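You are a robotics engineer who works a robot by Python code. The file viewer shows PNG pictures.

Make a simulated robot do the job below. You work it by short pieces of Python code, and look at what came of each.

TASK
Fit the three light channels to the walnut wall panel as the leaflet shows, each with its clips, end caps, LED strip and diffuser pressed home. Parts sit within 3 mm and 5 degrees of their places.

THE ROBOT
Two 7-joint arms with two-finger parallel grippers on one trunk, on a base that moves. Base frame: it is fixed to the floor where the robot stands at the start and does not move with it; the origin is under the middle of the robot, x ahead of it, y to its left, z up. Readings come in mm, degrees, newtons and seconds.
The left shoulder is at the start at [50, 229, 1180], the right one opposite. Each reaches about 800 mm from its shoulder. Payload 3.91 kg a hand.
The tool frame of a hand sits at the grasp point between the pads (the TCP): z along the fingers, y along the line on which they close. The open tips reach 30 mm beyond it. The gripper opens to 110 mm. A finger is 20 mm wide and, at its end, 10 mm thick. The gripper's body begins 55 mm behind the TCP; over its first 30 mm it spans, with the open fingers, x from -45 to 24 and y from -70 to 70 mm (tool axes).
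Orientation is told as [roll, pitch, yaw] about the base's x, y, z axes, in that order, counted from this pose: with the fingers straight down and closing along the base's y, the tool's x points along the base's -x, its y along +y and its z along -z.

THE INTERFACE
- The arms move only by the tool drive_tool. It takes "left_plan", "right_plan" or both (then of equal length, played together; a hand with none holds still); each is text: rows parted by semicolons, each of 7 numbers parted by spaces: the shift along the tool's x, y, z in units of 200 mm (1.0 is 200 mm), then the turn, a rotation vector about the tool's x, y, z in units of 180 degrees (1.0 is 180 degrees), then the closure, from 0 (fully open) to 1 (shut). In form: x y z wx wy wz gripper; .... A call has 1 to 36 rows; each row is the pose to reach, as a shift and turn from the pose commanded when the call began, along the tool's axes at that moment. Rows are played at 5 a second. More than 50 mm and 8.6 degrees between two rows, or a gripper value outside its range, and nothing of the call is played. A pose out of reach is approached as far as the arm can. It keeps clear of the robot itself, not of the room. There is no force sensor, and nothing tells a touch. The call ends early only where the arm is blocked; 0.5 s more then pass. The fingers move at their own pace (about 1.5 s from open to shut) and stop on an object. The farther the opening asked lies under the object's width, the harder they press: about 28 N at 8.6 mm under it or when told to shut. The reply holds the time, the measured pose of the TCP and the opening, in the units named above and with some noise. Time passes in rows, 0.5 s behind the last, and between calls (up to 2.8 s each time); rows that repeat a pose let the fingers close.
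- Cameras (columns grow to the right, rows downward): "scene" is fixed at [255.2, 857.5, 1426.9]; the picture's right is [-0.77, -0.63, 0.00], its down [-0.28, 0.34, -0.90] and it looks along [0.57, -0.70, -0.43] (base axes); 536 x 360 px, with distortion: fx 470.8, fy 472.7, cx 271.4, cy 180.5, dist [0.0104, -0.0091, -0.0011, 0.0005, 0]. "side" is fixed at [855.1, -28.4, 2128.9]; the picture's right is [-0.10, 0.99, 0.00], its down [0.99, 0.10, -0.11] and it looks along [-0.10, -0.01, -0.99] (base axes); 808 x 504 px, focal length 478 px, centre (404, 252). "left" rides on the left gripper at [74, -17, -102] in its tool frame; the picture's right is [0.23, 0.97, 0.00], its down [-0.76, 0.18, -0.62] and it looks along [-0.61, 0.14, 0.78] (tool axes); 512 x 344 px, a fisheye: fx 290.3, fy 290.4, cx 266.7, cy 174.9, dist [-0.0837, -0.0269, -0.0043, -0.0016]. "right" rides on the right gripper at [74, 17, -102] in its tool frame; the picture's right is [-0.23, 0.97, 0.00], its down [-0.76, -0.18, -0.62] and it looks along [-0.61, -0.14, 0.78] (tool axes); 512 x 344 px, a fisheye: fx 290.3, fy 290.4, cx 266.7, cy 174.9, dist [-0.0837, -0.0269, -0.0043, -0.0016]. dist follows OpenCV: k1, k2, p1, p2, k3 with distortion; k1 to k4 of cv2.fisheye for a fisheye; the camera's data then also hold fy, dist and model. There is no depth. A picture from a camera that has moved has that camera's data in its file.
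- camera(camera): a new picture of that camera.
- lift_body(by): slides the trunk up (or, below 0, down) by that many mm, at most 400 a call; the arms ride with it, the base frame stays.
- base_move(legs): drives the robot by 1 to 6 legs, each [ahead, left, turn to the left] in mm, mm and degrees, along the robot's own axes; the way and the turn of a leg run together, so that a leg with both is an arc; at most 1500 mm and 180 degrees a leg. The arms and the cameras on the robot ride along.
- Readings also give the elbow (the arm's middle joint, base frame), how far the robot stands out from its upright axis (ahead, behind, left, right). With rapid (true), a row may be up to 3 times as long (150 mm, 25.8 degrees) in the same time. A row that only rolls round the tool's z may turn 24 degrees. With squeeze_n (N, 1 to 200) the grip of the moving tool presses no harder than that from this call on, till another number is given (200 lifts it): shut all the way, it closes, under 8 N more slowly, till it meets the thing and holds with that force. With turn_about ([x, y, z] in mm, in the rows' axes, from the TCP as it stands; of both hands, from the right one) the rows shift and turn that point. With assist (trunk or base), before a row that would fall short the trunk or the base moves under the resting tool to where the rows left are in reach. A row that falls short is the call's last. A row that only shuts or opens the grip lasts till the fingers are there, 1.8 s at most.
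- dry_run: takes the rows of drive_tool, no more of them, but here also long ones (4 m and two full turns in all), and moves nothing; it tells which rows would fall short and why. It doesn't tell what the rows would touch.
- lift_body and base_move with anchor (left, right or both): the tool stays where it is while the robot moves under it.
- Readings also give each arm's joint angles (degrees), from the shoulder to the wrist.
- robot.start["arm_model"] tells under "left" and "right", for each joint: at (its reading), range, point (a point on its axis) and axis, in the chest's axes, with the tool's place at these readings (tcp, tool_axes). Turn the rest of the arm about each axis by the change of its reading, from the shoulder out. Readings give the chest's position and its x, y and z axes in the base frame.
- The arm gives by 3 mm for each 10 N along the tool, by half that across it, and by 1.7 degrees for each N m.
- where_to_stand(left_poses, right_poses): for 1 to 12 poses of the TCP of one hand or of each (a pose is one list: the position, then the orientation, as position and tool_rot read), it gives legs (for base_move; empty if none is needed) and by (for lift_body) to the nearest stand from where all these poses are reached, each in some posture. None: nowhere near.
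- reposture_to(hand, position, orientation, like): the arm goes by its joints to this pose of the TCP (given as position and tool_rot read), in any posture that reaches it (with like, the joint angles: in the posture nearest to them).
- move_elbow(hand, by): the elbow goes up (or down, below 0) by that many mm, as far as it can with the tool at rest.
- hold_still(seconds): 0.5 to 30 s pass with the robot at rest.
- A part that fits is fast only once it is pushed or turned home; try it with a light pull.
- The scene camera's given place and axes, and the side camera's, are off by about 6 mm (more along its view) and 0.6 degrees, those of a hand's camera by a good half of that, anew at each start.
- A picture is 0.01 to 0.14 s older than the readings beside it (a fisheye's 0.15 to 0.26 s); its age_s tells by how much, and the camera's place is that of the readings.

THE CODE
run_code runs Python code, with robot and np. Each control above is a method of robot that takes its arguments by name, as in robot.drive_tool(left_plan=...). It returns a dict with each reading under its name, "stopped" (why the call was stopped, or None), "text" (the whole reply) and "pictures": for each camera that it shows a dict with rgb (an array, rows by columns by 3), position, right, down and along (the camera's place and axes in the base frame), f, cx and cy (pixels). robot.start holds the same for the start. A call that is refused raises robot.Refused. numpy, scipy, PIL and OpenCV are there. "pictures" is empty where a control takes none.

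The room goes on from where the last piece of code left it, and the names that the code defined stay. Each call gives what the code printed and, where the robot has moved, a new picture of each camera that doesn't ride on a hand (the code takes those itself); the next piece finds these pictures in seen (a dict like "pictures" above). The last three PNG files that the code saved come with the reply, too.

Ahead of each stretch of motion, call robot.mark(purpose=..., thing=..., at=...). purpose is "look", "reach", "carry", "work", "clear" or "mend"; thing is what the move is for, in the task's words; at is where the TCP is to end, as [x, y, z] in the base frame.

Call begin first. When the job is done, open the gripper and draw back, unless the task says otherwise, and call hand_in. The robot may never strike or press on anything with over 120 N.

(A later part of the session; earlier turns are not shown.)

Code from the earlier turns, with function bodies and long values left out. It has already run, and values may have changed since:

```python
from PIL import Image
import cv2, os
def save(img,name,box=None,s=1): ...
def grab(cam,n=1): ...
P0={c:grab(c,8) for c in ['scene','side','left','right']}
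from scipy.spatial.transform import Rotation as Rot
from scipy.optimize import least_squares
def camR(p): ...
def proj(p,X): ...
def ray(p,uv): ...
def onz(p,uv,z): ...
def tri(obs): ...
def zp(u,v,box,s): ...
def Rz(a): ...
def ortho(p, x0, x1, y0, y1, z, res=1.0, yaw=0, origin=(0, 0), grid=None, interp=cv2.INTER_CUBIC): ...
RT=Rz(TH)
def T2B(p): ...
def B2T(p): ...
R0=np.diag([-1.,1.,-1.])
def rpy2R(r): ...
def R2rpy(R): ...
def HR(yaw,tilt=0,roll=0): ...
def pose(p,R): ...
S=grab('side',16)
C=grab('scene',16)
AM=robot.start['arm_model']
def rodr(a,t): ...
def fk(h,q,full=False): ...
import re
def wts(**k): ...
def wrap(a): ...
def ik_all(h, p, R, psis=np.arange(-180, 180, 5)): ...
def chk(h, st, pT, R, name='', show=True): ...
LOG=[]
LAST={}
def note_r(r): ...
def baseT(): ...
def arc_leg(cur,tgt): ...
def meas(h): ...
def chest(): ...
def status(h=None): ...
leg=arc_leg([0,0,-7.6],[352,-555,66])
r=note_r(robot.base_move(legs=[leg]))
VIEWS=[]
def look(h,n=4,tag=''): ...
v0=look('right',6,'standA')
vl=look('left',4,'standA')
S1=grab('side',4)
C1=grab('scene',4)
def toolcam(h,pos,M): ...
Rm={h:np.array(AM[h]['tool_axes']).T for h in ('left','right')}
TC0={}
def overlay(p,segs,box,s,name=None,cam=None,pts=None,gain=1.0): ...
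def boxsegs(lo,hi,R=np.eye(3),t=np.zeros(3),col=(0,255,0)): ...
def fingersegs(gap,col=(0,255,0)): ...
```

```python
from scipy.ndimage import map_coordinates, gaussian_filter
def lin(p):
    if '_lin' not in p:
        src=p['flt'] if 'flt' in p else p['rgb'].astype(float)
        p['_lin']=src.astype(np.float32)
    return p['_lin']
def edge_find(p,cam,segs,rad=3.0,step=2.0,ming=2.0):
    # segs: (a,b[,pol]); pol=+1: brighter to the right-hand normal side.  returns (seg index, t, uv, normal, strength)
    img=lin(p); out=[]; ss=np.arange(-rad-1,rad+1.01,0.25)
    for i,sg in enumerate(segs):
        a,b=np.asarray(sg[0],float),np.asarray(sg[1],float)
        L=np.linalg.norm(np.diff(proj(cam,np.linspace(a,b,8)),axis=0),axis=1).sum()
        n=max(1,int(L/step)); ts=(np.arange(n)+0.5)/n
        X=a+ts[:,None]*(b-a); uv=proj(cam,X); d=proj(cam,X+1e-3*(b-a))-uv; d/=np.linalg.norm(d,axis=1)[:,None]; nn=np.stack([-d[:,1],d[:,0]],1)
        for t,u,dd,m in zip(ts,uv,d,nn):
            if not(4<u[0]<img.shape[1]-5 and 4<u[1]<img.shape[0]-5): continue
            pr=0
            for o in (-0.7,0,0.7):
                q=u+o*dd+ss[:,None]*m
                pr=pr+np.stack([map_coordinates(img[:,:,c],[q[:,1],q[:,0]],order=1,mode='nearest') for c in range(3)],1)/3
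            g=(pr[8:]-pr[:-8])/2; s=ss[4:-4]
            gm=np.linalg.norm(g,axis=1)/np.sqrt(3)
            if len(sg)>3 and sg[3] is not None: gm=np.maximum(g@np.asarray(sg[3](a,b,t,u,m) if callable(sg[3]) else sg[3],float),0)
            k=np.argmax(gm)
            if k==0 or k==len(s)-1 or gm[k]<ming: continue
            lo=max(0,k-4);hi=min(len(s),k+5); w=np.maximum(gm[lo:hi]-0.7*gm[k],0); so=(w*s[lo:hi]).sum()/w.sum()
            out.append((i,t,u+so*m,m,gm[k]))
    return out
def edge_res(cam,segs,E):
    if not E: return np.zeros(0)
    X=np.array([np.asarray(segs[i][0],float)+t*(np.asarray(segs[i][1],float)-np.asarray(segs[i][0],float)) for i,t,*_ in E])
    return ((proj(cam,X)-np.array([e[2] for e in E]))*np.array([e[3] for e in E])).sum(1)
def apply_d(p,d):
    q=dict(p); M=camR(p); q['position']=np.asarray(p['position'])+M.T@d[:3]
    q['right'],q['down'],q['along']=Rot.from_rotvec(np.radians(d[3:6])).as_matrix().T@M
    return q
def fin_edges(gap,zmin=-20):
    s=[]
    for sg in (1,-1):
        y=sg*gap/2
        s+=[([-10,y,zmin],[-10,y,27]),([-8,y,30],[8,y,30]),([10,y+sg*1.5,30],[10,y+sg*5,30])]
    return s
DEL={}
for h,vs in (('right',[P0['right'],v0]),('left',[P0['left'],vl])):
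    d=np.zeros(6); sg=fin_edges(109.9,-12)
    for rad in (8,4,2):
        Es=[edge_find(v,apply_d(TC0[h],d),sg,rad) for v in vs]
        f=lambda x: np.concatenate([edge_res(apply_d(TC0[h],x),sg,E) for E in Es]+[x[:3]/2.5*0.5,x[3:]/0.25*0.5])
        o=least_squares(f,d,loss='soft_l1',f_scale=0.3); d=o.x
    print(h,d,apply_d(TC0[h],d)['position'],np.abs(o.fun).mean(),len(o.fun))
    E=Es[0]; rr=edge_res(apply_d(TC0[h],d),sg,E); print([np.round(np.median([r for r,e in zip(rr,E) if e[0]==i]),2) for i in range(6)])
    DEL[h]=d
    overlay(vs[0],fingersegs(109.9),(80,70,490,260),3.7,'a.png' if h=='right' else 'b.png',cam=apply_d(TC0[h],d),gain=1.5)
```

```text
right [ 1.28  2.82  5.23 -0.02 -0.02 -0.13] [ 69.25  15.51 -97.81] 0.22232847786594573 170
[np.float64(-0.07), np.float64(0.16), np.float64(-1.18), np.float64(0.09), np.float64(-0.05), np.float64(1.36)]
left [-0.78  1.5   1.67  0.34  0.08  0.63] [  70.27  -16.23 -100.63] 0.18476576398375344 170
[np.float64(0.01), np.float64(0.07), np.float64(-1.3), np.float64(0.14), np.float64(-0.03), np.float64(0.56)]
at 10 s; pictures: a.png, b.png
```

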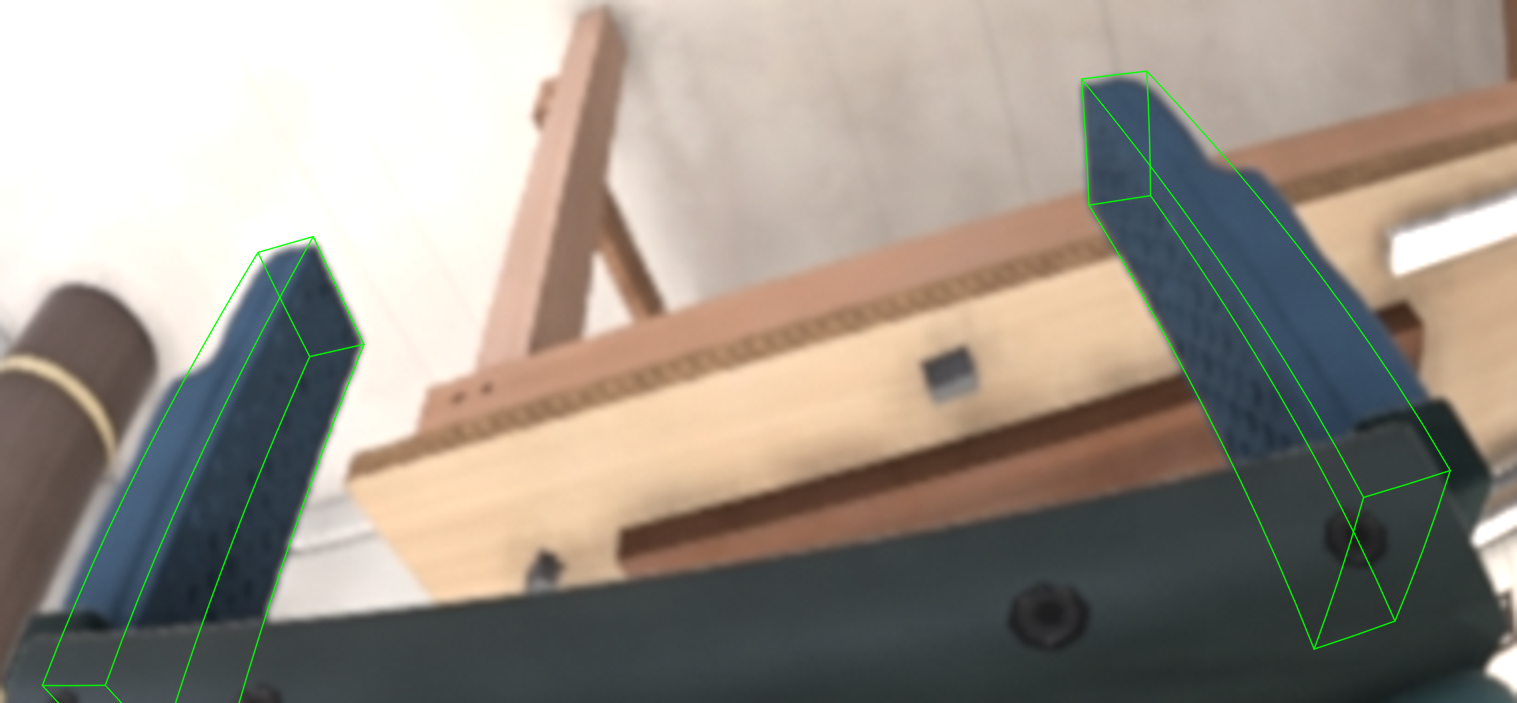

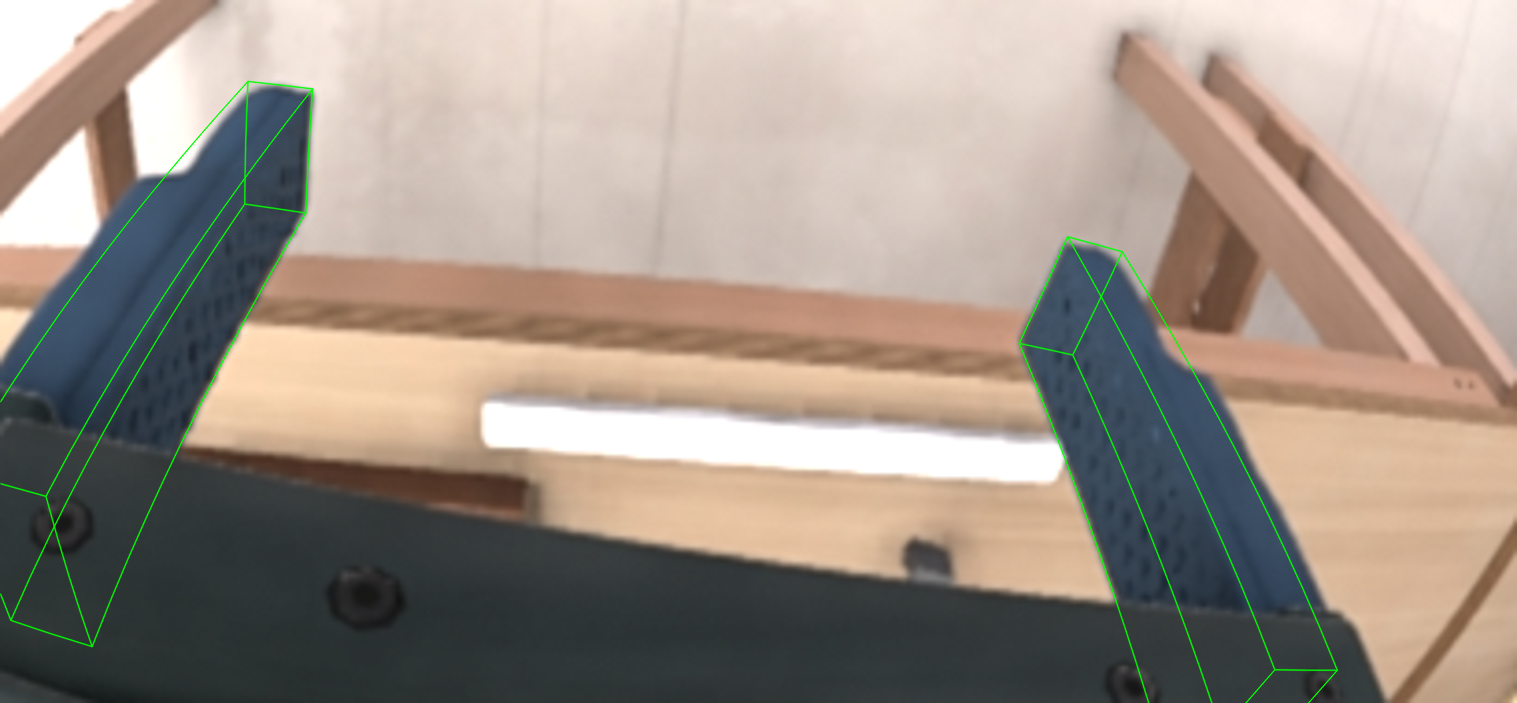

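```python
from scipy.spatial.transform import Slerp
# everything below in the table frame (base frame turned by 7.6 deg)
def H(yaw,tilt=0,roll=0): return RT.T@HR(yaw,tilt,roll)
def ypr(R):
    e=Rot.from_matrix(R@R0.T).as_euler('ZYX',degrees=True); return np.array([e[0],-e[1],e[2]])
def camT(p):
    q=dict(p); q['position']=B2T(p['position']); q['right'],q['down'],q['along']=camR(p)@RT; return q
def measT(h): p,R=meas(h); return B2T(p),RT.T@R
def hand_from_cam(p):
    h=p['hand']; c=camT(p); R=camR(c).T@camR(TC0[h]); return c['position']-R@TC0[h]['position'],R
def cal(p):
    if p.get('hand'): return apply_d(camT(p),DEL[p['hand']])
    return apply_d(camT(p),DEL.get(p.get('name'),np.zeros(6)))
CMD={}; GAP={'left':110.,'right':110.}
def sync(h,p=None):
    if p is None:
        p=robot.camera(camera=h)['pictures'][h]; p['hand']=h
    CMD[h]=hand_from_cam(p); return CMD[h]
def K(p=None,R=None,g=None,v=220,r=0,w=41,hold=0): return dict(p=p,R=R,g=g,v=v,r=r,w=w,hold=hold)
def plan(h,keys,acc=450,start=None):
    p0,Rs=start or CMD[h]; P=[np.array(p0,float)];Rr=[Rs];G=[GAP[h]]
    for k in keys:
        P.append(P[-1] if k['p'] is None else np.array(k['p'],float)); Rr.append(Rr[-1] if k['R'] is None else k['R']); G.append(G[-1] if k['g'] is None else k['g'])
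    n=len(keys); rv=[Rot.from_matrix(Rr[i].T@Rr[i+1]).as_rotvec() for i in range(n)]
    L=[max(np.linalg.norm(P[i+1]-P[i]),np.degrees(np.linalg.norm(rv[i]))*keys[i]['v']/keys[i]['w'],1e-3) for i in range(n)]
    def at(i,t): return P[i]+t*(P[i+1]-P[i]),Rr[i]@Rot.from_rotvec(rv[i]*t).as_matrix(),G[i]+t*(G[i+1]-G[i])
    def mix(a,b,t): return a[0]+t*(b[0]-a[0]),a[1]@Rot.from_rotvec(Rot.from_matrix(a[1].T@b[1]).as_rotvec()*t).as_matrix(),a[2]+t*(b[2]-a[2])
    fi=[0]*n; fo=[0]*n
    for i in range(n-1):
        r=keys[i]['r']
        if r>0: fo[i]=min(r/L[i],0.5 if i>0 and keys[i-1]['r']>0 else 0.9); fi[i+1]=min(r/L[i+1],0.5 if keys[i+1]['r']>0 else 0.9)
    D=[];V=[];W=[]
    for i in range(n):
        m=max(3,int(L[i]*(1-fi[i]-fo[i])/3))
        for t in np.linspace(fi[i],1-fo[i],m,endpoint=False): D.append(at(i,t));V.append(keys[i]['v']);W.append(keys[i]['w'])
        if fo[i]>0:
            a,b,c=at(i,1-fo[i]),at(i,1),at(i+1,fi[i+1])
            for t in np.linspace(0,1,24,endpoint=False): D.append(mix(mix(a,b,t),mix(b,c,t),t));V.append(keys[i]['v']*(1-t)+keys[i+1]['v']*t);W.append(keys[i]['w'])
    D.append(at(n-1,1));V.append(keys[-1]['v']);W.append(keys[-1]['w'])
    dp=np.array([np.linalg.norm(D[i+1][0]-D[i][0]) for i in range(len(D)-1)])
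    da=np.array([np.degrees(np.linalg.norm(Rot.from_matrix(D[i][1].T@D[i+1][1]).as_rotvec())) for i in range(len(D)-1)])
    V=np.array(V,float);W=np.array(W,float); ds=np.maximum(np.maximum(dp,da*V[:-1]/W[:-1]),1e-6)
    sp=V.copy(); sp[0]=min(sp[0],20); sp[-1]=min(sp[-1],12)
    for i in range(1,len(sp)): sp[i]=min(sp[i],np.sqrt(sp[i-1]**2+2*acc*ds[i-1]))
    for i in range(len(sp)-2,-1,-1): sp[i]=min(sp[i],np.sqrt(sp[i+1]**2+2*acc*ds[i]))
    T=np.concatenate([[0],np.cumsum(ds/np.minimum((sp[1:]+sp[:-1])/2,V[:-1]))]); N=max(1,int(np.ceil(T[-1]/0.2))); out=[]
    for t in np.arange(1,N+1)/N*T[-1]:
        i=min(np.searchsorted(T,t)-1,len(D)-2); out.append(mix(D[i],D[i+1],min(1,(t-T[i])/(T[i+1]-T[i]))))
    out+= [out[-1]]*keys[-1]['hold']
    return out
def rows_txt(h,out,start=None):
    p0,Rs=start or CMD[h]; s=[]
    for p,R,g in out:
        d=Rs.T@(p-p0)/200; w=Rot.from_matrix(Rs.T@R).as_rotvec()/np.pi
        s.append(' '.join('%.5f'%x for x in (*d,*w,np.clip(1-g/110,0,1))))
    return '; '.join(s)
def dry(h,keys,start=None):
    out=plan(h,keys); o=out if len(out)<=36 else [out[int(i)] for i in np.linspace(0,len(out)-1,36)]
    r=robot.dry_run(**{h+'_plan':rows_txt(h,o)}); print('dry',len(out),'rows:',r['text']); return r
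def play(plans,**kw):
    n=max(len(o) for o in plans.values()); plans={h:o+[o[-1]]*(n-len(o)) for h,o in plans.items()}
    nc=int(np.ceil(n/36)); cuts=np.linspace(0,n,nc+1).astype(int)
    for a,b in zip(cuts[:-1],cuts[1:]):
        r=note_r(robot.drive_tool(**{h+'_plan':rows_txt(h,o[a:b]) for h,o in plans.items()},**kw))
        for h,o in plans.items(): CMD[h]=(o[b-1][0],o[b-1][1]); GAP[h]=o[b-1][2]
        extra=[l for l in r['text'].split('\n') if not re.match(r'(time_s|left_|right_|trunk travel|robot x|stands out|chest )',l)]
        if extra: print('NOTE',extra)
        if r['stopped']:
            print('STOPPED',r['stopped'])
            for h in plans: sync(h)
            break
    return r
def go(h,keys,**kw): return play({h:plan(h,keys)},**kw)
def grip(h,g,n=1,**kw): return play({h:[(CMD[h][0],CMD[h][1],g)]*n},**kw)
def mark(purpose,thing,pT): robot.mark(purpose=purpose,thing=thing,at=[round(float(x),1) for x in T2B(pT)])
def tip2tcp(p,R): return np.asarray(p,float)-30*R[:,2]
def where(h,p=None):
    if p is None:
        p=robot.camera(camera=h)['pictures'][h]; p['hand']=h
    a,R=hand_from_cam(p); m,Rm_=measT(h)
    print(h,'cam-pose',a.round(2),ypr(R).round(2),'| minus cmd',(a-CMD[h][0]).round(2),np.degrees(Rot.from_matrix(R@CMD[h][1].T).as_rotvec()).round(2),'| reading-cam',(m-a).round(1),'gap',LAST[h+'_finger_gap'])
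    print('   q',np.array(LAST[h+'_joint angles']).round(0),'elbow',B2T(LAST[h+'_elbow']).round(0),'chest z',LAST['chest position'][2],'t',LAST['time_s'])
    return a,R
sync('right',v0); sync('left',vl); print(CMD['right'][0],ypr(CMD['right'][1]))
c=cal(v0)
print('studs',onz(c,np.array([[694,39],[963,70],[588,167],[866,210],[958,524]])/3-0.5,875))
print('clips',onz(c,np.array([[165,247],[126,329],[170,367],[239,452],[292,526]])/3-0.5,855))
ks=[K([1040,-585,985],H(14),62,r=60),K([1057,-596,945],H(10),62)]
dry('right',ks)
dry('right',ks+[K([1057,-596,883])])
```

```text
[ 745.17 -346.94 1144.13] [61.11 -0.01  0.08]
studs [[ 754.28 -404.89  875.  ]
 [ 679.15 -319.86  875.  ]
 [ 829.   -395.3   875.  ]
 [ 754.77 -295.38  875.  ]
 [ 829.86 -126.7   875.  ]]
clips [[1047.95 -592.71  855.  ]
 [1129.18 -600.74  855.  ]
 [1122.53 -545.43  855.  ]
 [1136.89 -462.98  855.  ]
 [1159.93 -400.47  855.  ]]
dry 13 rows: every row is in reach
dry 14 rows: every row is in reach
at 10 s; pictures: scene, side
```

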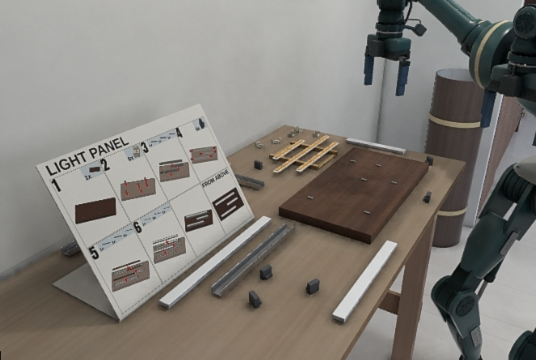

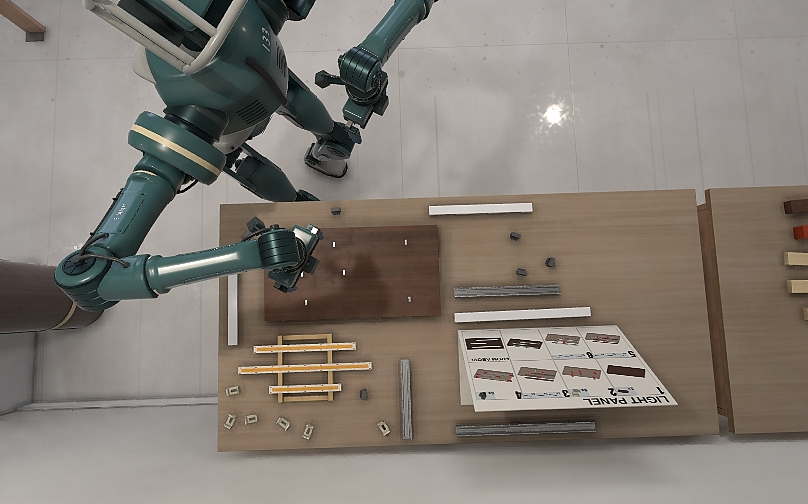

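```python
mark('reach','clip',[1051,-593,883])
go('right',[K([1035,-582,985],H(14),64,r=60),K([1051,-593,930],H(10),62)])
v1=look('right',6,'clip6 hover'); where('right',v1)
save(v1['rgb'],'a.png',None,3)
save(v1['rgb'],'b.png',(180,60,380,210),7)
```

```text
NOTE ["right joints allow a turn about the tool's z of: [340.0, -10.0]"]
right cam-pose [1051.18 -595.29  931.13] [10.   -0.2  -0.11] | minus cmd [ 0.18 -2.29  1.13] [-0.14  0.18  0.  ] | reading-cam [ 3.  -1.2 -1. ] gap 62.9
   q [ -24.   79.   28.   69. -101.   90. -155.] elbow [ 798. -751. 1126.] chest z 1180.6 t 13.5
at 13 s; pictures: scene, side, a.png, b.png
```

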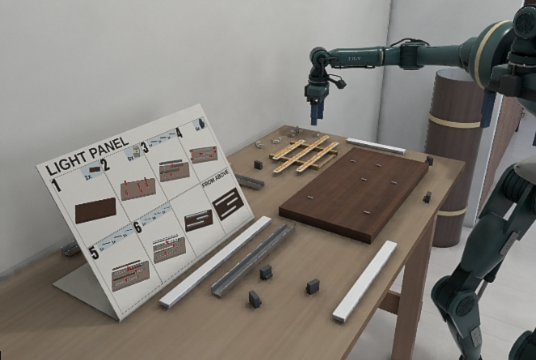

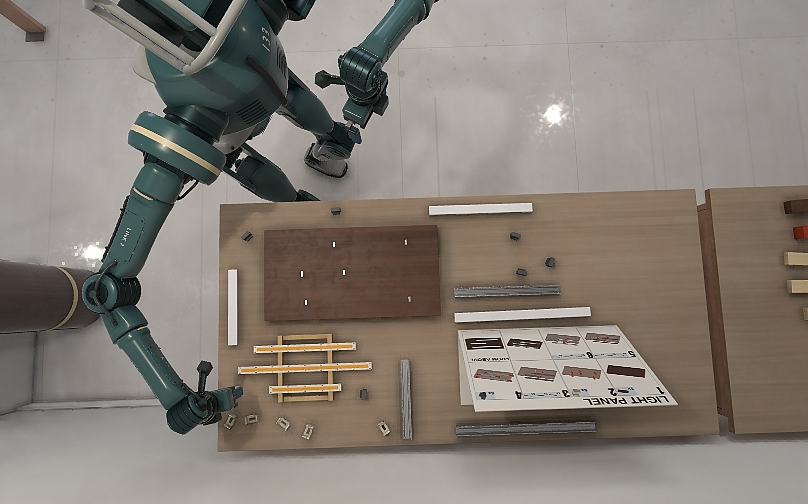

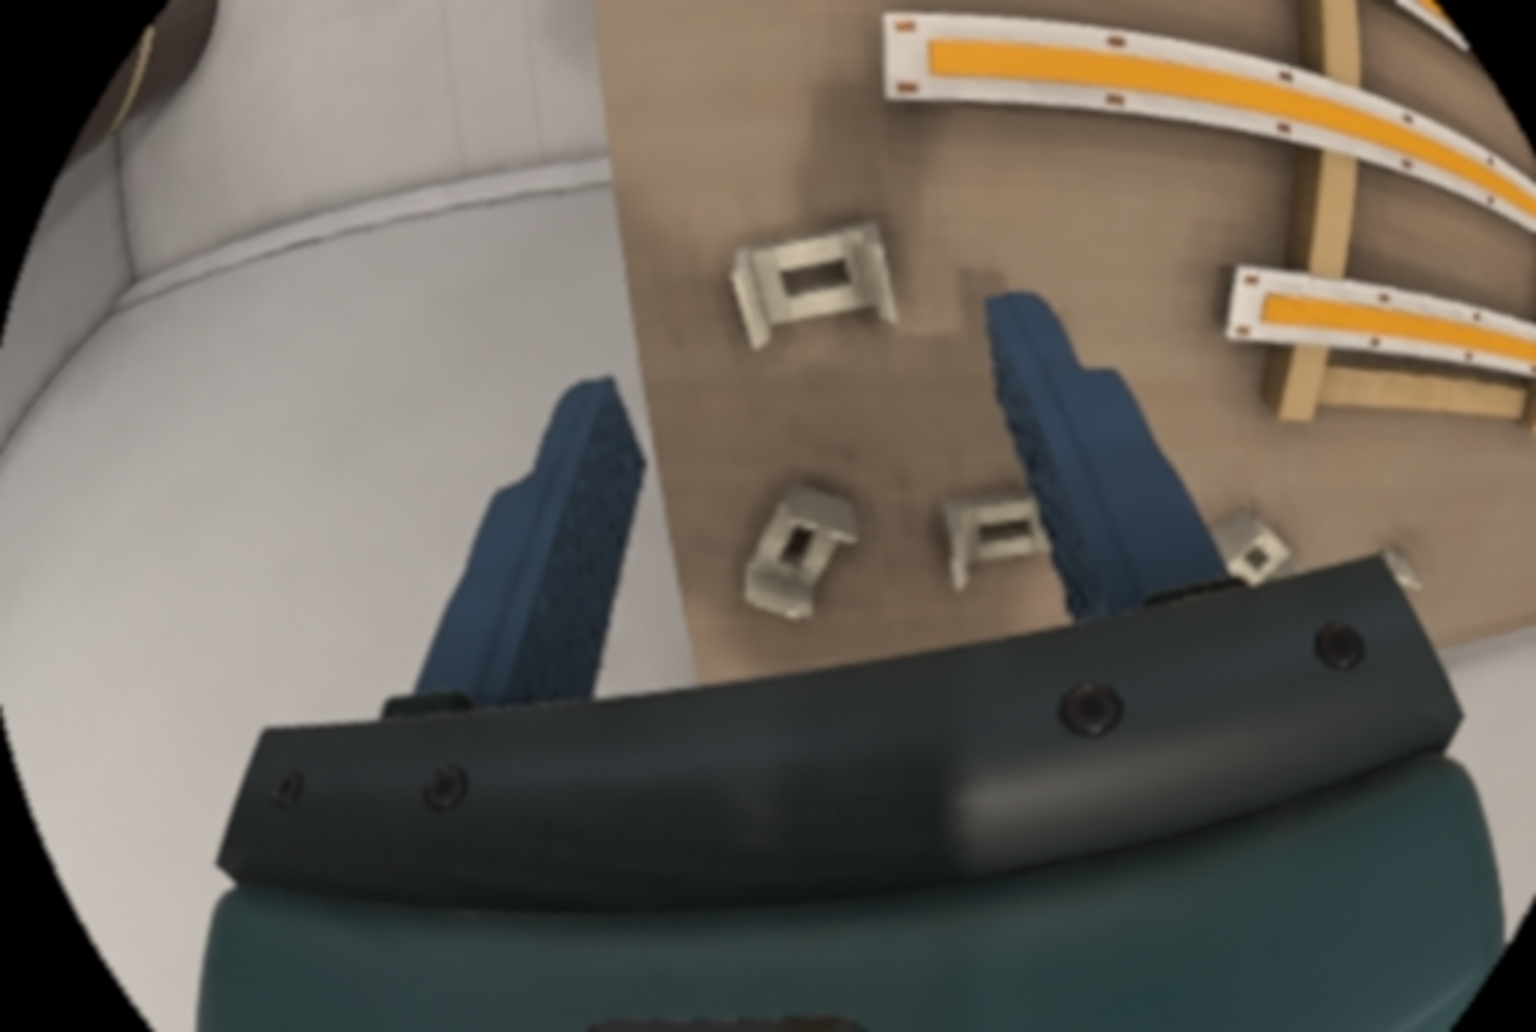

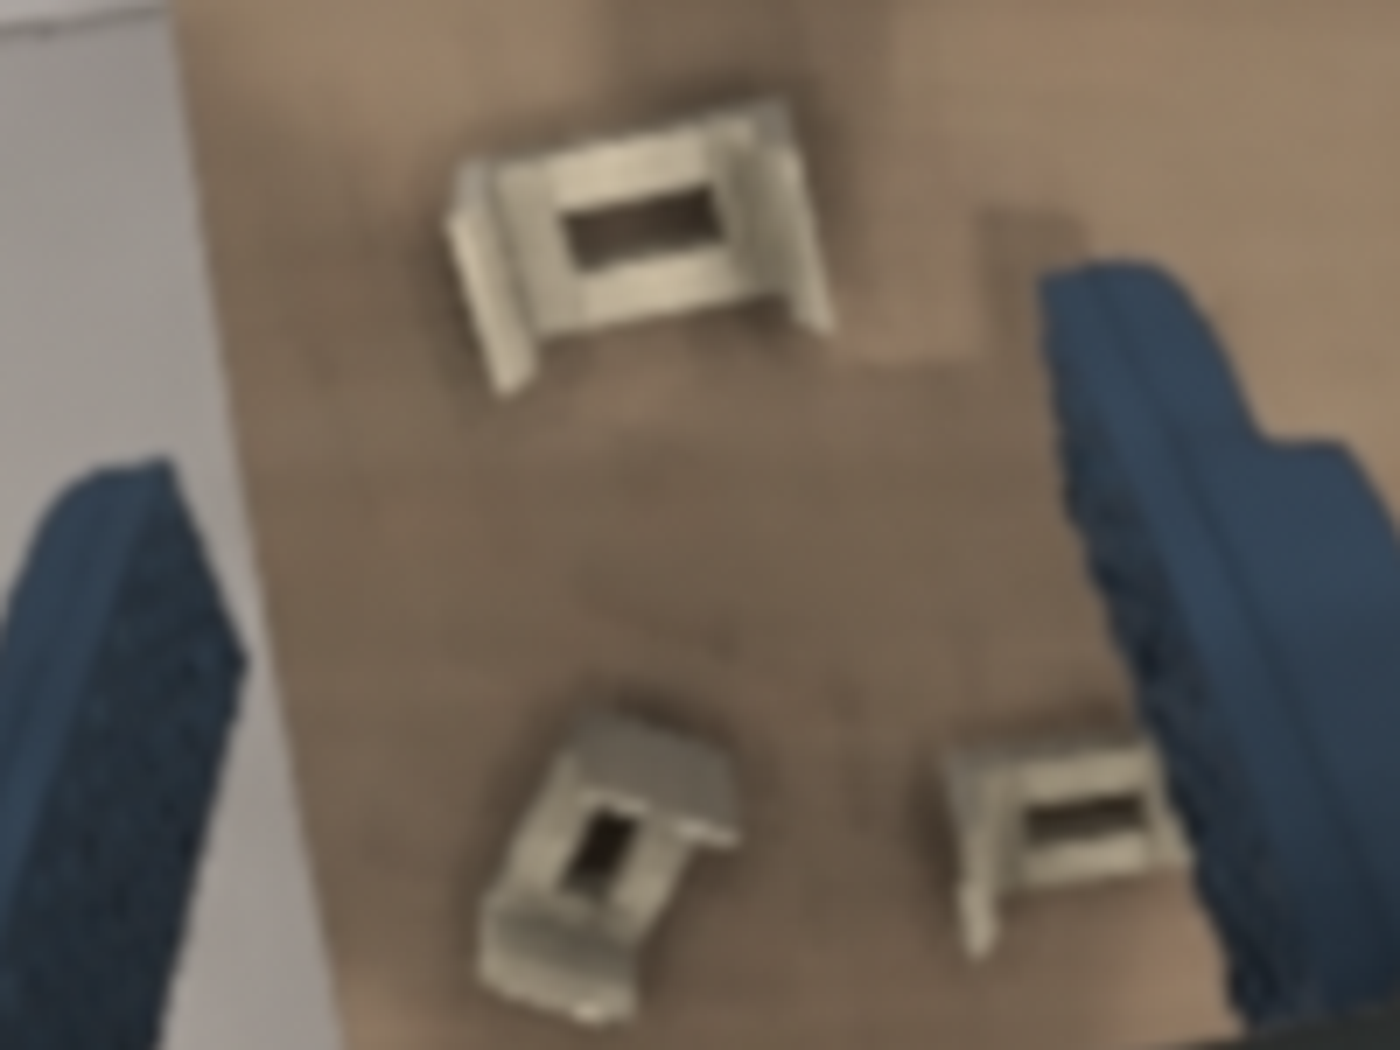

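```python
for i in range(3):
    p=robot.camera(camera='right')['pictures']['right']; p['hand']='right'; print(p['position'],p['age_s'],hand_from_cam(p)[0])
print(v1['position'])
for L in LOG:
    c=np.array(L['chest position']);Rc=np.array(L['chest axes']).T
    for h in ('left','right'):
        pf,Rf=fk(h,L[h+'_joint angles']); print(h,L['time_s'],'fk',B2T(c+Rc@pf),'read',B2T(L[h+'_position']),'chest',c,L['robot x, y, heading'])
p=robot.camera(camera='left')['pictures']['left']; p['hand']='left'; print(hand_from_cam(p)[0],hand_from_cam(vl)[0])
print(LOG[-1]['chest axes'])
```

```text
[1044.9 -458.6 1031.5] 0.236 [1051.18 -595.29  931.13]
[1044.9 -458.6 1031.5] 0.236 [1051.18 -595.29  931.13]
[1044.9 -458.6 1031.5] 0.236 [1051.18 -595.29  931.13]
[1044.9 -458.6 1031.5]
left 0.0 fk [ 353.1     6.29 1128.07] read [ 352.13    7.09 1128.  ] chest [   0.6    0.1 1179.7] [0.1, 1.5, 0.0]
right 0.0 fk [ 333.75 -344.75 1143.04] read [ 332.86 -344.55 1144.4 ] chest [   0.6    0.1 1179.7] [0.1, 1.5, 0.0]
left 10.3 fk [ 427.85 -202.18 1128.77] read [ 428.28 -202.52 1129.4 ] chest [ 373.2 -487.7 1180.4] [376.5, -488.1, 69.0]
right 10.3 fk [ 747.77 -347.94 1143.74] read [ 748.23 -348.12 1144.9 ] chest [ 373.2 -487.7 1180.4] [376.5, -488.1, 69.0]
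left 13.5 fk [ 427.77 -202.43 1128.88] read [ 428.28 -202.52 1129.3 ] chest [ 373.1 -487.8 1180.6] [376.5, -488.1, 69.0]
right 13.5 fk [1052.66 -596.07  930.97] read [1054.17 -596.46  930.1 ] chest [ 373.1 -487.8 1180.6] [376.5, -488.1, 69.0]
[ 430.21 -203.35 1128.47] [ 430.22 -203.35 1128.57]
[[0.3639, 0.9314, 0.0], [-0.9314, 0.3639, 0.0], [0.0, 0.0, 1.0]]
at 13 s; pictures: none, as the robot has not moved
```

```python
NOM={'right':np.array([74,17,-102.]),'left':np.array([74,-17,-102.])}
EOFF={'right':B2T([-1.6,-1.2,-1.4]),'left':B2T([1.7,0.7,-1.0])}
MG={h:NOM[h].copy() for h in NOM}
def hand_from_cam(p):
    h=p['hand']; c=camT(p); R=camR(c).T@camR(TC0[h]); return c['position']-EOFF[h]-R@MG[h],R
# true mount in tool axes: position and small turn
MT={'right':np.array([72.,15.5,-98.7,0,0,0]),'left':np.array([73.,-16.2,-101.,0,0,0])}
def mountcam(h,m=None):
    m=MT[h] if m is None else m
    return toolcam(h,m[:3],Rot.from_rotvec(np.radians(m[3:])).as_matrix().T@camR(TC0[h]))
def cal(p,m=None,dp=None):
    if not p.get('hand'): return apply_d(camT(p),DEL.get(p.get('name'),np.zeros(6)))
    h=p['hand']; m=MT[h] if m is None else m; a,R=hand_from_cam(p)
    if dp is None: dp=p.get('dp')
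    if dp is not None: a=a+dp[:3]; R=Rot.from_rotvec(np.radians(dp[3:])).as_matrix()@R
    q={k:p[k] for k in('f','fy','cx','cy','dist','model')}; q['position']=a+R@m[:3]
    q['right'],q['down'],q['along']=Rot.from_rotvec(np.radians(m[3:])).as_matrix().T@camR(TC0[h])@R.T
    return q
c0,c1=cal(v0),cal(v1); z3=lambda u,v:np.array([u,v])/3-0.5
for n,a,b in [('L1',(207,191),(886,13)),('L2',(196,210),(888,98)),('S1',(252,329),(1239,265)),('S2',(241,345),(1228,337)),('c6',(167,246),(814,277)),('c5',(127,328),(799,545)),('c4',(171,366),(1004,533)),('rack',(263,402),(1297,419))]:
    print(n,*tri([(c0,z3(*a)),(c1,z3(*b))]))
z7=lambda u,v:zp(u,v,(180,60),7)
for z in (854,): 
    print('slot',onz(c1,[z7(560,213),z7(717,184),z7(728,240),z7(577,276)],z))
    print('base far',onz(c1,[z7(535,340),z7(785,295)],z))
print('base near',onz(c1,[z7(465,160),z7(783,98)],850))
for z in (864,867,870): print('tops',z,onz(c1,[z7(445,220),z7(502,398),z7(797,148),z7(833,333)],z).ravel())
print('baseboard',onz(c1,[z3(600,158),z3(400,192),z3(250,236)],0), onz(c1,[z3(600,184),z3(400,216),z3(250,258)],0))
print('table edge',onz(c1,[z3(598,20),z3(630,300),z3(695,660),z3(1460,645),z3(1530,622)],850))
S['name']='side';C['name']='scene'
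save(v0['rgb'],'a.png',(20,50,130,190),8)
```

```text
L1 [ 989.14 -578.46  861.51] [array([0.03, 0.32]), array([-0.89, -0.59])]
L2 [1006.85 -579.62  860.13] [array([0.04, 1.  ]), array([-2.55, -1.99])]
S1 [1041.2  -497.77  861.42] [array([-0.09,  0.41]), array([-0.53, -0.94])]
S2 [1058.26 -499.16  861.98] [array([-0.34,  1.23]), array([-1.4, -2.9])]
c6 [1049.8  -595.26  851.97] [array([-0.01,  0.44]), array([-0.97, -0.9 ])]
c5 [1122.1  -601.44  858.45] [array([ 0.15, -0.61]), array([0.76, 1.46])]
c4 [1122.21 -548.1   854.62] [array([-0.07,  0.21]), array([-0.18, -0.51])]
rack [1085.59 -466.92  856.43] [array([-0.17,  0.49]), array([-0.4 , -1.11])]
slot [[1047.9  -601.87  854.  ]
 [1045.69 -587.3   854.  ]
 [1051.45 -586.47  854.  ]
 [1054.48 -600.72  854.  ]]
base far [[1060.99 -605.13  854.  ]
 [1057.38 -581.27  854.  ]]
base near [[1043.37 -610.58  850.  ]
 [1038.6  -580.75  850.  ]]
tops 864 [1043.95 -611.44  864.   1062.04 -607.88  864.   1038.7  -580.6   864.   1056.87 -577.66  864.  ]
tops 867 [1042.78 -611.11  867.   1060.54 -607.61  867.   1037.62 -580.82  867.   1055.46 -577.94  867.  ]
tops 870 [1041.6  -610.77  870.   1059.03 -607.33  870.   1036.54 -581.05  870.   1054.05 -578.21  870.  ]
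baseboard [[ 1206.45  -855.51     0.  ]
 [ 1201.09 -1141.19     0.  ]
 [ 1200.56 -1429.03     0.  ]] [[ 1241.48  -859.97     0.  ]
 [ 1235.95 -1148.61     0.  ]
 [ 1236.31 -1439.82     0.  ]]
table edge [[ 986.24 -635.75  850.  ]
 [1053.74 -636.55  850.  ]
 [1171.55 -636.76  850.  ]
 [1203.14 -316.8   850.  ]
 [1200.07 -249.14  850.  ]]
at 13 s; pictures: a.png
```

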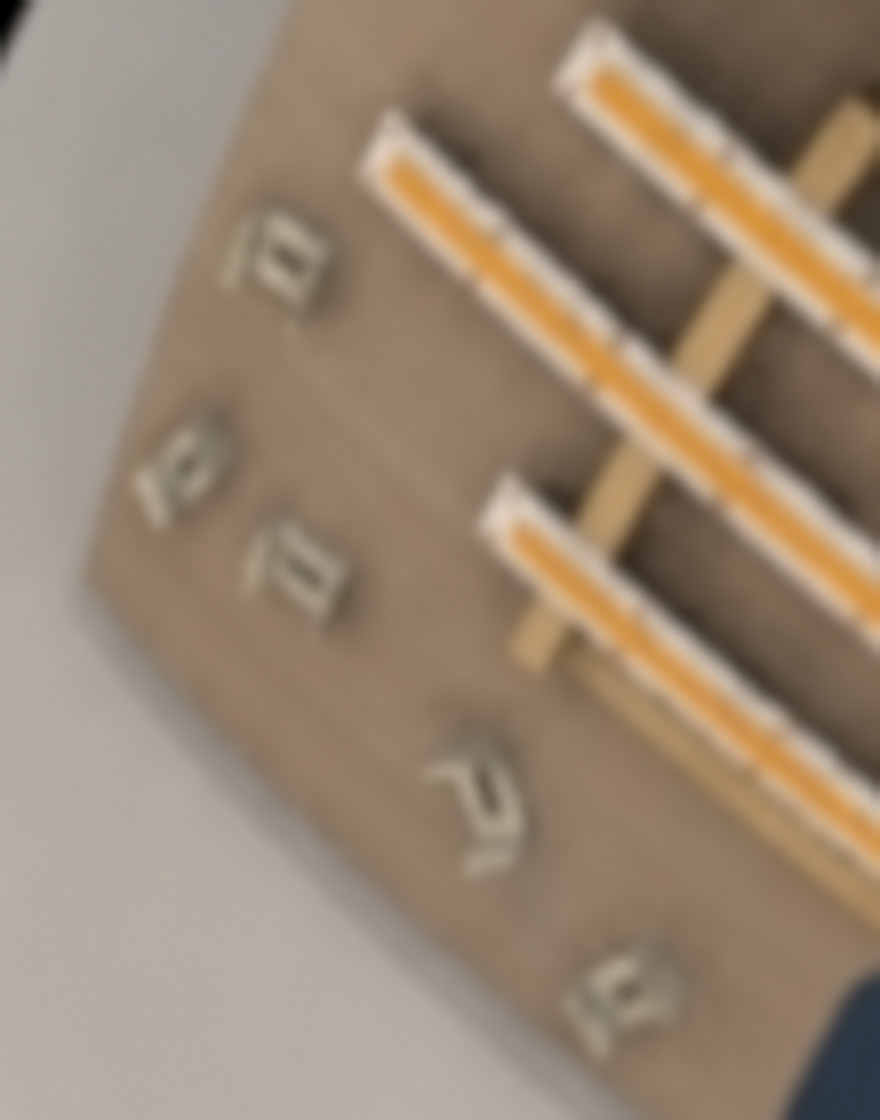

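```python
a,R=sync('right',v1); print(a,ypr(R))
mark('reach','clip',[1050,-594.3,884])
go('right',[K([1050,-594.3,900],H(10),48,v=120,r=10),K([1050,-594.3,884],None,44,v=70)])
grip('right',0)
v2=look('right',6,'clip6 gripped'); where('right',v2)
save(v2['rgb'],'a.png',(180,70,360,210),7)
```

```text
[1052.32 -595.93  930.67] [10.   -0.2  -0.11]
NOTE ["right joints allow a turn about the tool's z of: [350.0, -10.0]"]
NOTE ["right joints allow a turn about the tool's z of: [350.0, -10.0]"]
right cam-pose [1052.83 -591.82  883.67] [10.06  0.27 -0.04] | minus cmd [ 2.83  2.48 -0.33] [ 0.   -0.28  0.06] | reading-cam [-0.9 -1.4  0.3] gap 29.9
   q [ -19.   79.   15.   67.  -98.   81. -155.] elbow [ 800. -747. 1124.] chest z 1180.6 t 15.7
at 16 s; pictures: scene, side, a.png
```

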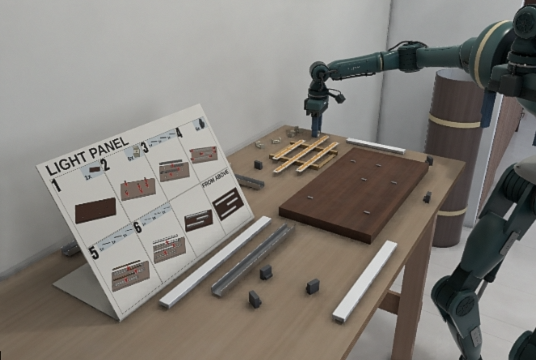

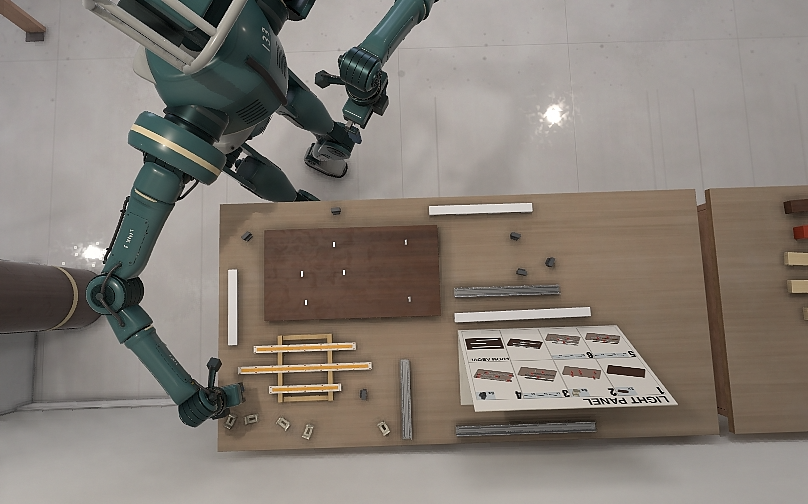

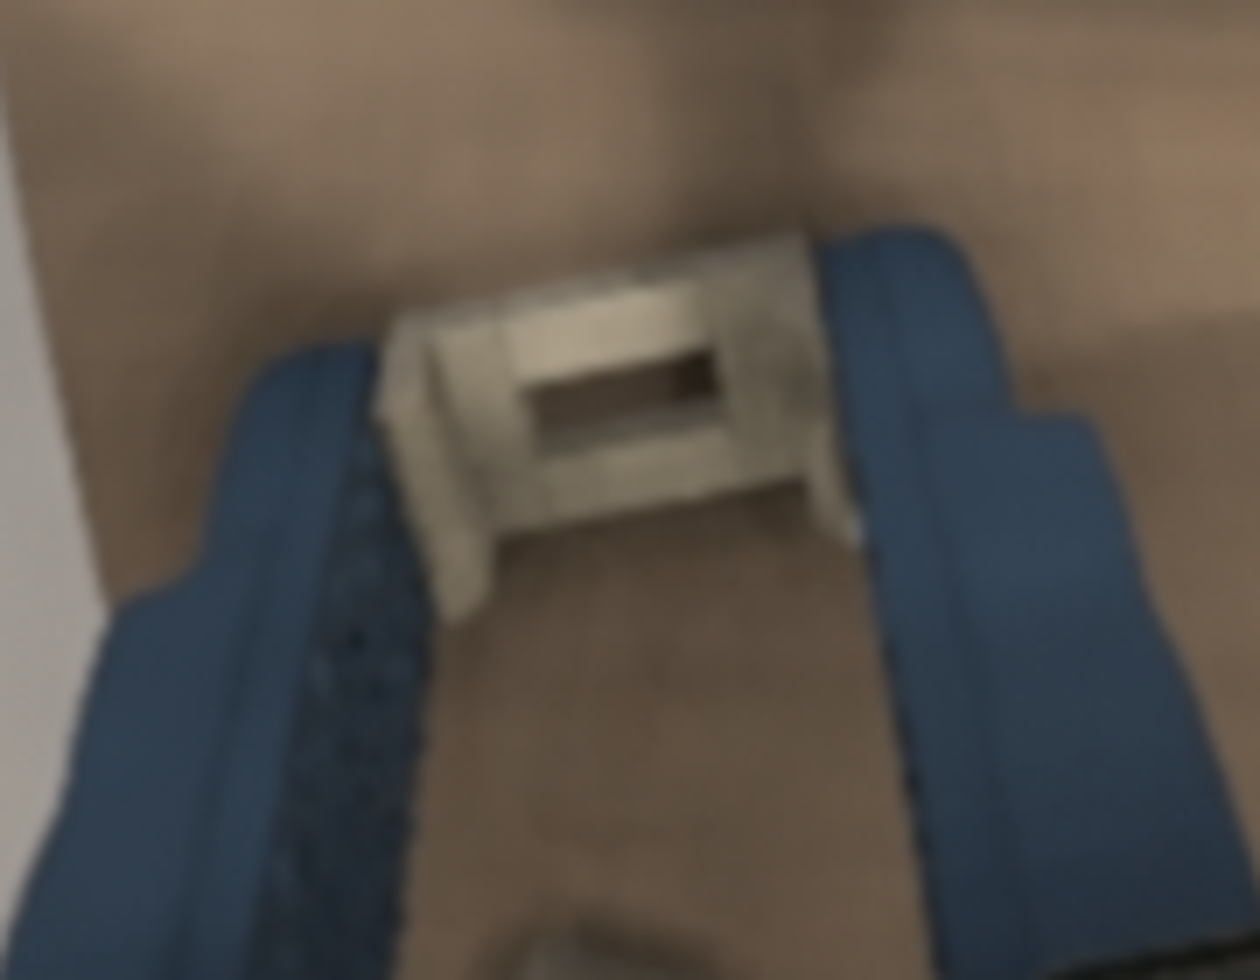

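```python
def fkT(L,h):
    c=np.array(L['chest position']);Rc=np.array(L['chest axes']).T; pf,Rf=fk(h,L[h+'_joint angles']); return B2T(c+Rc@pf),RT.T@Rc@Rf
for L in LOG[1:]:
    h='right'; a,R=fkT(L,h); print(L['time_s'],'fk',a,ypr(R),'read',B2T(L[h+'_position']),ypr(RT.T@rpy2R(L[h+'_tool_rot'])),L[h+'_joint angles'],L['chest position'])
for v in (v0,v1,v2): a,R=hand_from_cam(v); print(v['t'],a,ypr(R))
save(v2['rgb'],'a.png',None,3)
```

```text
10.3 fk [ 747.77 -347.94 1143.74] [61.01 -0.04  0.03] read [ 748.23 -348.12 1144.9 ] [61. -0.  0.] [-21.0, 125.6, 34.5, 113.8, -56.3, 84.5, -140.7] [373.2, -487.7, 1180.4]
13.5 fk [1052.66 -596.07  930.97] [ 9.98 -0.03 -0.1 ] read [1054.17 -596.46  930.1 ] [10.  -0.  -0.1] [-23.7, 78.9, 27.6, 68.7, -100.8, 89.6, -155.0] [373.1, -487.8, 1180.6]
15.2 fk [1051.53 -593.18  884.35] [ 9.97  0.3  -0.03] read [1051.78 -593.22  884.  ] [9.9 0.3 0. ] [-19.4, 78.8, 14.8, 66.8, -98.0, 81.1, -154.8] [373.2, -487.7, 1180.6]
15.7 fk [1051.78 -593.7   884.29] [ 9.87  0.3  -0.05] read [1051.98 -593.24  884.  ] [9.9 0.3 0. ] [-19.4, 78.8, 14.8, 66.7, -98.0, 81.1, -154.8] [373.2, -487.7, 1180.6]
10.3 [ 747.79 -347.44 1143.67] [61.11 -0.01  0.08]
13.5 [1052.32 -595.93  930.67] [10.   -0.2  -0.11]
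15.7 [1052.83 -591.82  883.67] [10.06  0.27 -0.04]
at 16 s; pictures: a.png
```

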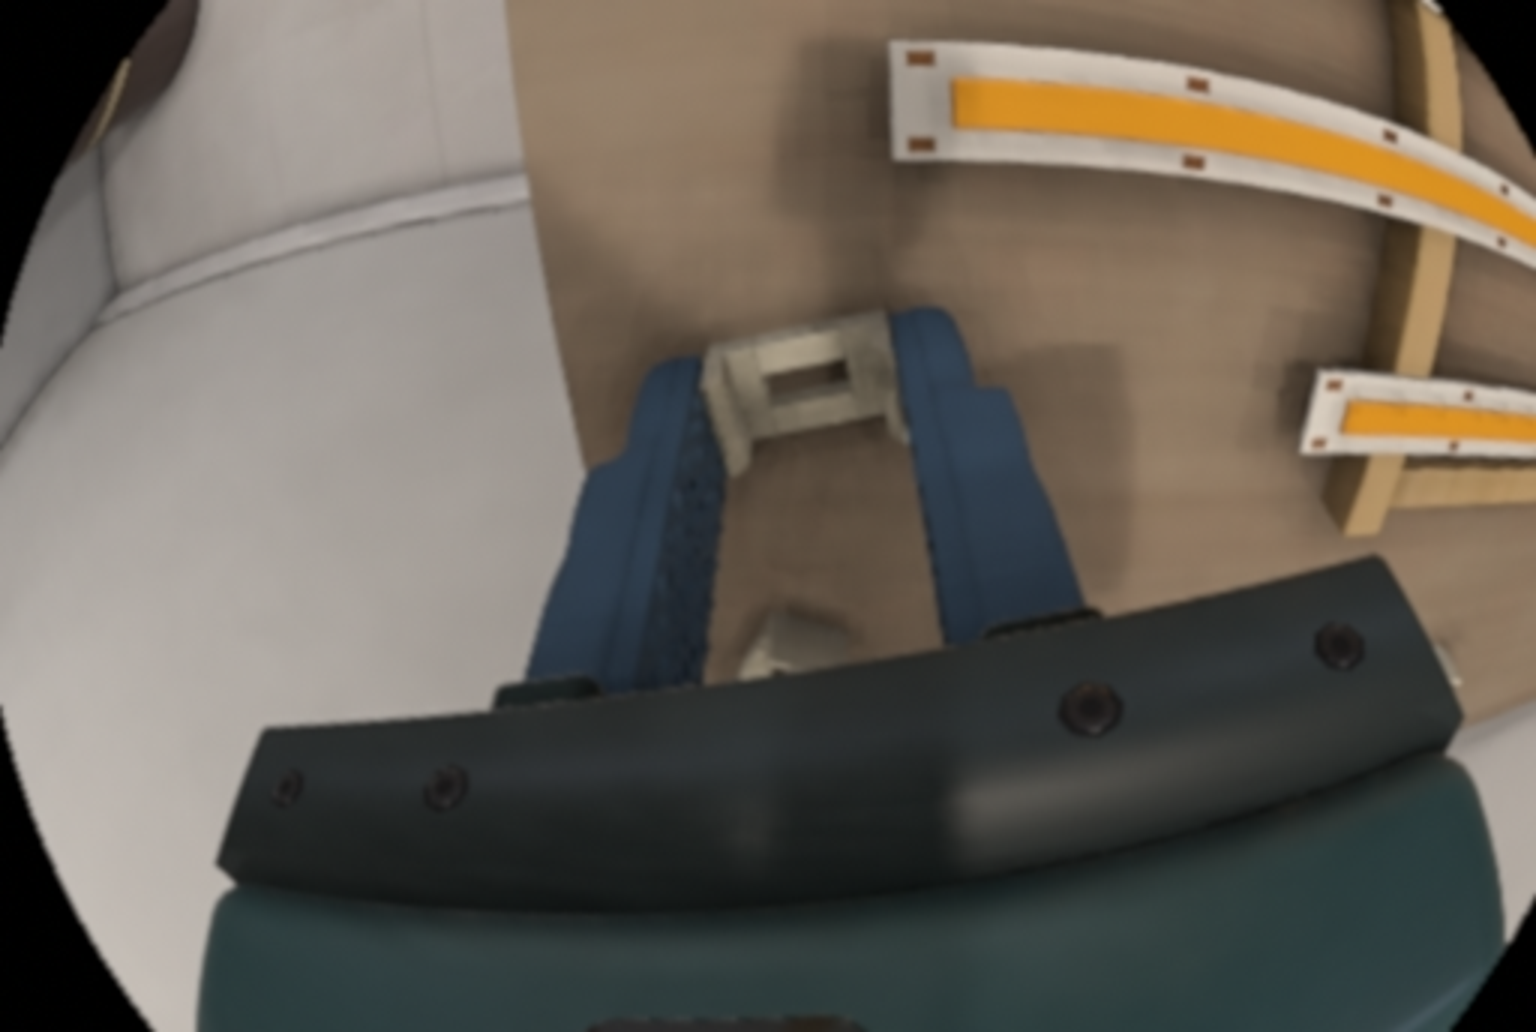

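```python
def blob(p,uv,rad=4,sign=-1,ch=2,it=3):
    img=lin(p)[:,:,ch] if ch is not None else lin(p).mean(2); u=np.array(uv,float)
    gx,gy=np.meshgrid(np.arange(-rad,rad+.01,.25),np.arange(-rad,rad+.01,.25)); rr=np.hypot(gx,gy)
    for i in range(it):
        v=sign*map_coordinates(img,[u[1]+gy,u[0]+gx],order=1); pk=v[rr<1.6].max(); bg=np.median(v[(rr>rad-1)&(rr<=rad)])
        w=np.maximum(v-(bg+0.5*(pk-bg)),0)*(rr<rad-0.3)
        from scipy.ndimage import label
        lb,n=label(w>0); k=lb[np.unravel_index(np.argmax(np.where(rr<1.6,v,-1e9)),v.shape)]; w=w*(lb==k)
        u=u+np.array([(w*gx).sum(),(w*gy).sum()])/w.sum()
    return u
pads={'La0':((905,26),(920,58)),'Lb0':((906,87),(921,145)),'La1':((1116,41),(1198,85)),'Lb1':((1115,100),(1193,162)),'La2':((1286,76),(1389,135)),'Lb2':((1283,128),(1385,200)),'La3':((1408,119),(1504,189)),'Lb3':((1406,164),(1502,242)),
'Sa0':((1251,279),(1333,385)),'Sb0':((1243,330),(1318,443)),'Sa1':((1384,297),(1468,396)),'Sb1':((1375,342),(1454,446))}
OBS={}
for k,(a,b) in pads.items():
    OBS[k]=[(v1,blob(v1,z3(*a))),(v2,blob(v2,z3(*b)))]
    print(k,*tri([(cal(v),uv) for v,uv in OBS[k]]))
for src in ('cam','fk','read'):
    def cs(v):
        L=[l for l in LOG if l['time_s']==v['t']][-1]; a,R=hand_from_cam(v)
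        if src=='fk': b,Rb=fkT(L,'right')
        elif src=='read': b,Rb=B2T(L['right_position']),RT.T@rpy2R(L['right_tool_rot'])
        else: b,Rb=a,R
        return cal(v,dp=np.concatenate([b-a,np.degrees(Rot.from_matrix(Rb@R.T).as_rotvec())]))
    D=np.array([onz(cs(v2),OBS[k][1][1],861.5)[0]-onz(cs(v1),OBS[k][0][1],861.5)[0] for k in pads]); print(src,D[:,:2].T)
```

```text
La0 [ 989.36 -578.58  900.12] [array([ 0.03, -0.01]), array([-0.05,  0.02])]
Lb0 [1001.69 -577.08  886.67] [array([ 0.38, -0.08]), array([-0.56,  0.11])]
La1 [ 992.31 -535.59  872.53] [array([-0.5 ,  1.01]), array([ 0.69, -1.36])]
Lb1 [1004.18 -536.57  874.48] [array([-0.58,  0.7 ]), array([ 0.8 , -0.94])]
La2 [ 993.08 -491.19  866.2 ] [array([-0.28,  1.06]), array([ 0.34, -1.31])]
Lb2 [1005.75 -491.73  866.79] [array([-0.44,  0.97]), array([ 0.56, -1.21])]
La3 [ 993.44 -447.32  864.07] [array([-0.16,  0.99]), array([ 0.15, -1.15])]
Lb3 [1006.39 -447.29  864.05] [array([-0.28,  0.95]), array([ 0.31, -1.11])]
Sa0 [1043.31 -497.11  867.81] [array([-0.51,  0.48]), array([ 0.63, -0.58])]
Sb0 [1058.16 -495.15  865.01] [array([-0.08,  0.07]), array([ 0.1 , -0.08])]
Sa1 [1044.78 -451.07  865.28] [array([-0.42,  0.6 ]), array([ 0.49, -0.7 ])]
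Sb1 [1062.07 -439.18  852.37] [array([ 0.62, -0.97]), array([-0.72,  1.11])]
cam [[ 1.9   1.96  1.96  2.03  1.95  2.    2.    1.99  1.87  0.81  1.78 -3.42]
 [ 0.74  0.86  0.67  0.85  0.56  0.48  0.41  0.22  0.57  0.61  0.44 -1.65]]
fk [[ 0.44  0.54  0.61  0.73  0.73  0.83  0.91  0.94  0.79 -0.24  0.82 -4.39]
 [-0.81 -0.73 -0.71 -0.59 -0.67 -0.81 -0.68 -0.94 -0.91 -0.93 -0.92 -3.08]]
read [[-0.87 -0.73 -0.7  -0.54 -0.59 -0.44 -0.41 -0.33 -0.34 -1.33 -0.3  -5.46]
 [ 0.11  0.18  0.36  0.48  0.57  0.43  0.76  0.5   0.31  0.28  0.49 -1.68]]
at 16 s; pictures: none, as the robot has not moved
```

```python
def ravg(Rs,w): return Rot.from_matrix(np.array(Rs)).mean(w).as_matrix()
def hand_est(h,L=None,p=None):
    L=L or LAST
    a1,R1=B2T(L[h+'_position']),RT.T@rpy2R(L[h+'_tool_rot']); a2,R2=fkT(L,h)
    if p is None: return 0.55*a1+0.45*a2,ravg([R1,R2],[0.6,0.4])
    c=camT(p); R3=camR(c).T@camR(TC0[h]); a3=c['position']-R3@NOM[h]
    return 0.48*a1+0.4*a2+0.12*a3,ravg([R1,R2,R3],[0.5,0.35,0.15])
for v in VIEWS: v['L']=[l for l in LOG if l['time_s']==v['t']][-1]
def hand_from_cam(p):
    if '_hp' not in p: p['_hp']=hand_est(p['hand'],p.get('L'),p)
    return p['_hp']
def look(h,n=4,tag=''):
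    p=grab(h,n); p['hand']=h; p['L']=LOG[-1]; p['gap']=LAST[h+'_finger_gap']; p['t']=LAST['time_s']; p['tag']=tag; p['cmd']=CMD.get(h)
    VIEWS.append(p); return p
def sync(h,p=None):
    CMD[h]=hand_est(h) if p is None else hand_from_cam(p); return CMD[h]
def where(h,p=None):
    a,R=hand_est(h) if p is None else hand_from_cam(p)
    print(h,'at',a.round(2),ypr(R).round(2),'| minus cmd',(a-CMD[h][0]).round(2),np.degrees(Rot.from_matrix(R@CMD[h][1].T).as_rotvec()).round(2),'gap',LAST[h+'_finger_gap'],
      'q',np.array(LAST[h+'_joint angles']).round(0),'elbow',B2T(LAST[h+'_elbow']).round(0),'chest z',LAST['chest position'][2],'t',LAST['time_s'])
    return a,R
import io,contextlib
def dry(h,keys,start=None):
    out=plan(h,keys); o=out if len(out)<=36 else [out[int(i)] for i in np.linspace(0,len(out)-1,36)]
    r=robot.dry_run(**{h+'_plan':rows_txt(h,o)}); print('dry',len(out),'rows:',r['text']); return r['text'].startswith('every row')
where('right',v2)
a=CMD['right'][0]
ks=[K(a+[0,0,70],H(10),v=150,r=50),K([760,-380,985],H(72),r=70),K([679.5,-320,955],H(90))]
if dry('right',ks):
    mark('carry','clip',[679.5,-320,906])
    go('right',ks)
    v3=look('right',6,'nr hover'); where('right',v3)
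    save(v3['rgb'],'a.png',None,3); save(v3['rgb'],'b.png',(200,60,340,170),9)
```

```text
right at [1051.79 -593.37  883.91] [ 9.91  0.3  -0.02] | minus cmd [ 1.79  0.93 -0.09] [ 0.03 -0.29 -0.09] gap 29.9 q [ -19.   79.   15.   67.  -98.   81. -155.] elbow [ 800. -747. 1124.] chest z 1180.6 t 15.7
dry 15 rows: every row is in reach
NOTE ["right joints allow a turn about the tool's z of: [320.0, -20.0]"]
right at [ 681.31 -319.35  954.18] [89.66 -0.13 -0.11] | minus cmd [ 1.81  0.65 -0.82] [-0.13 -0.11 -0.33] gap 29.9 q [ -52.  134.   38.  124.  -80.   58. -145.] elbow [ 810. -539. 1302.] chest z 1178.5 t 19.3
at 19 s; pictures: scene, side, a.png, b.png
```

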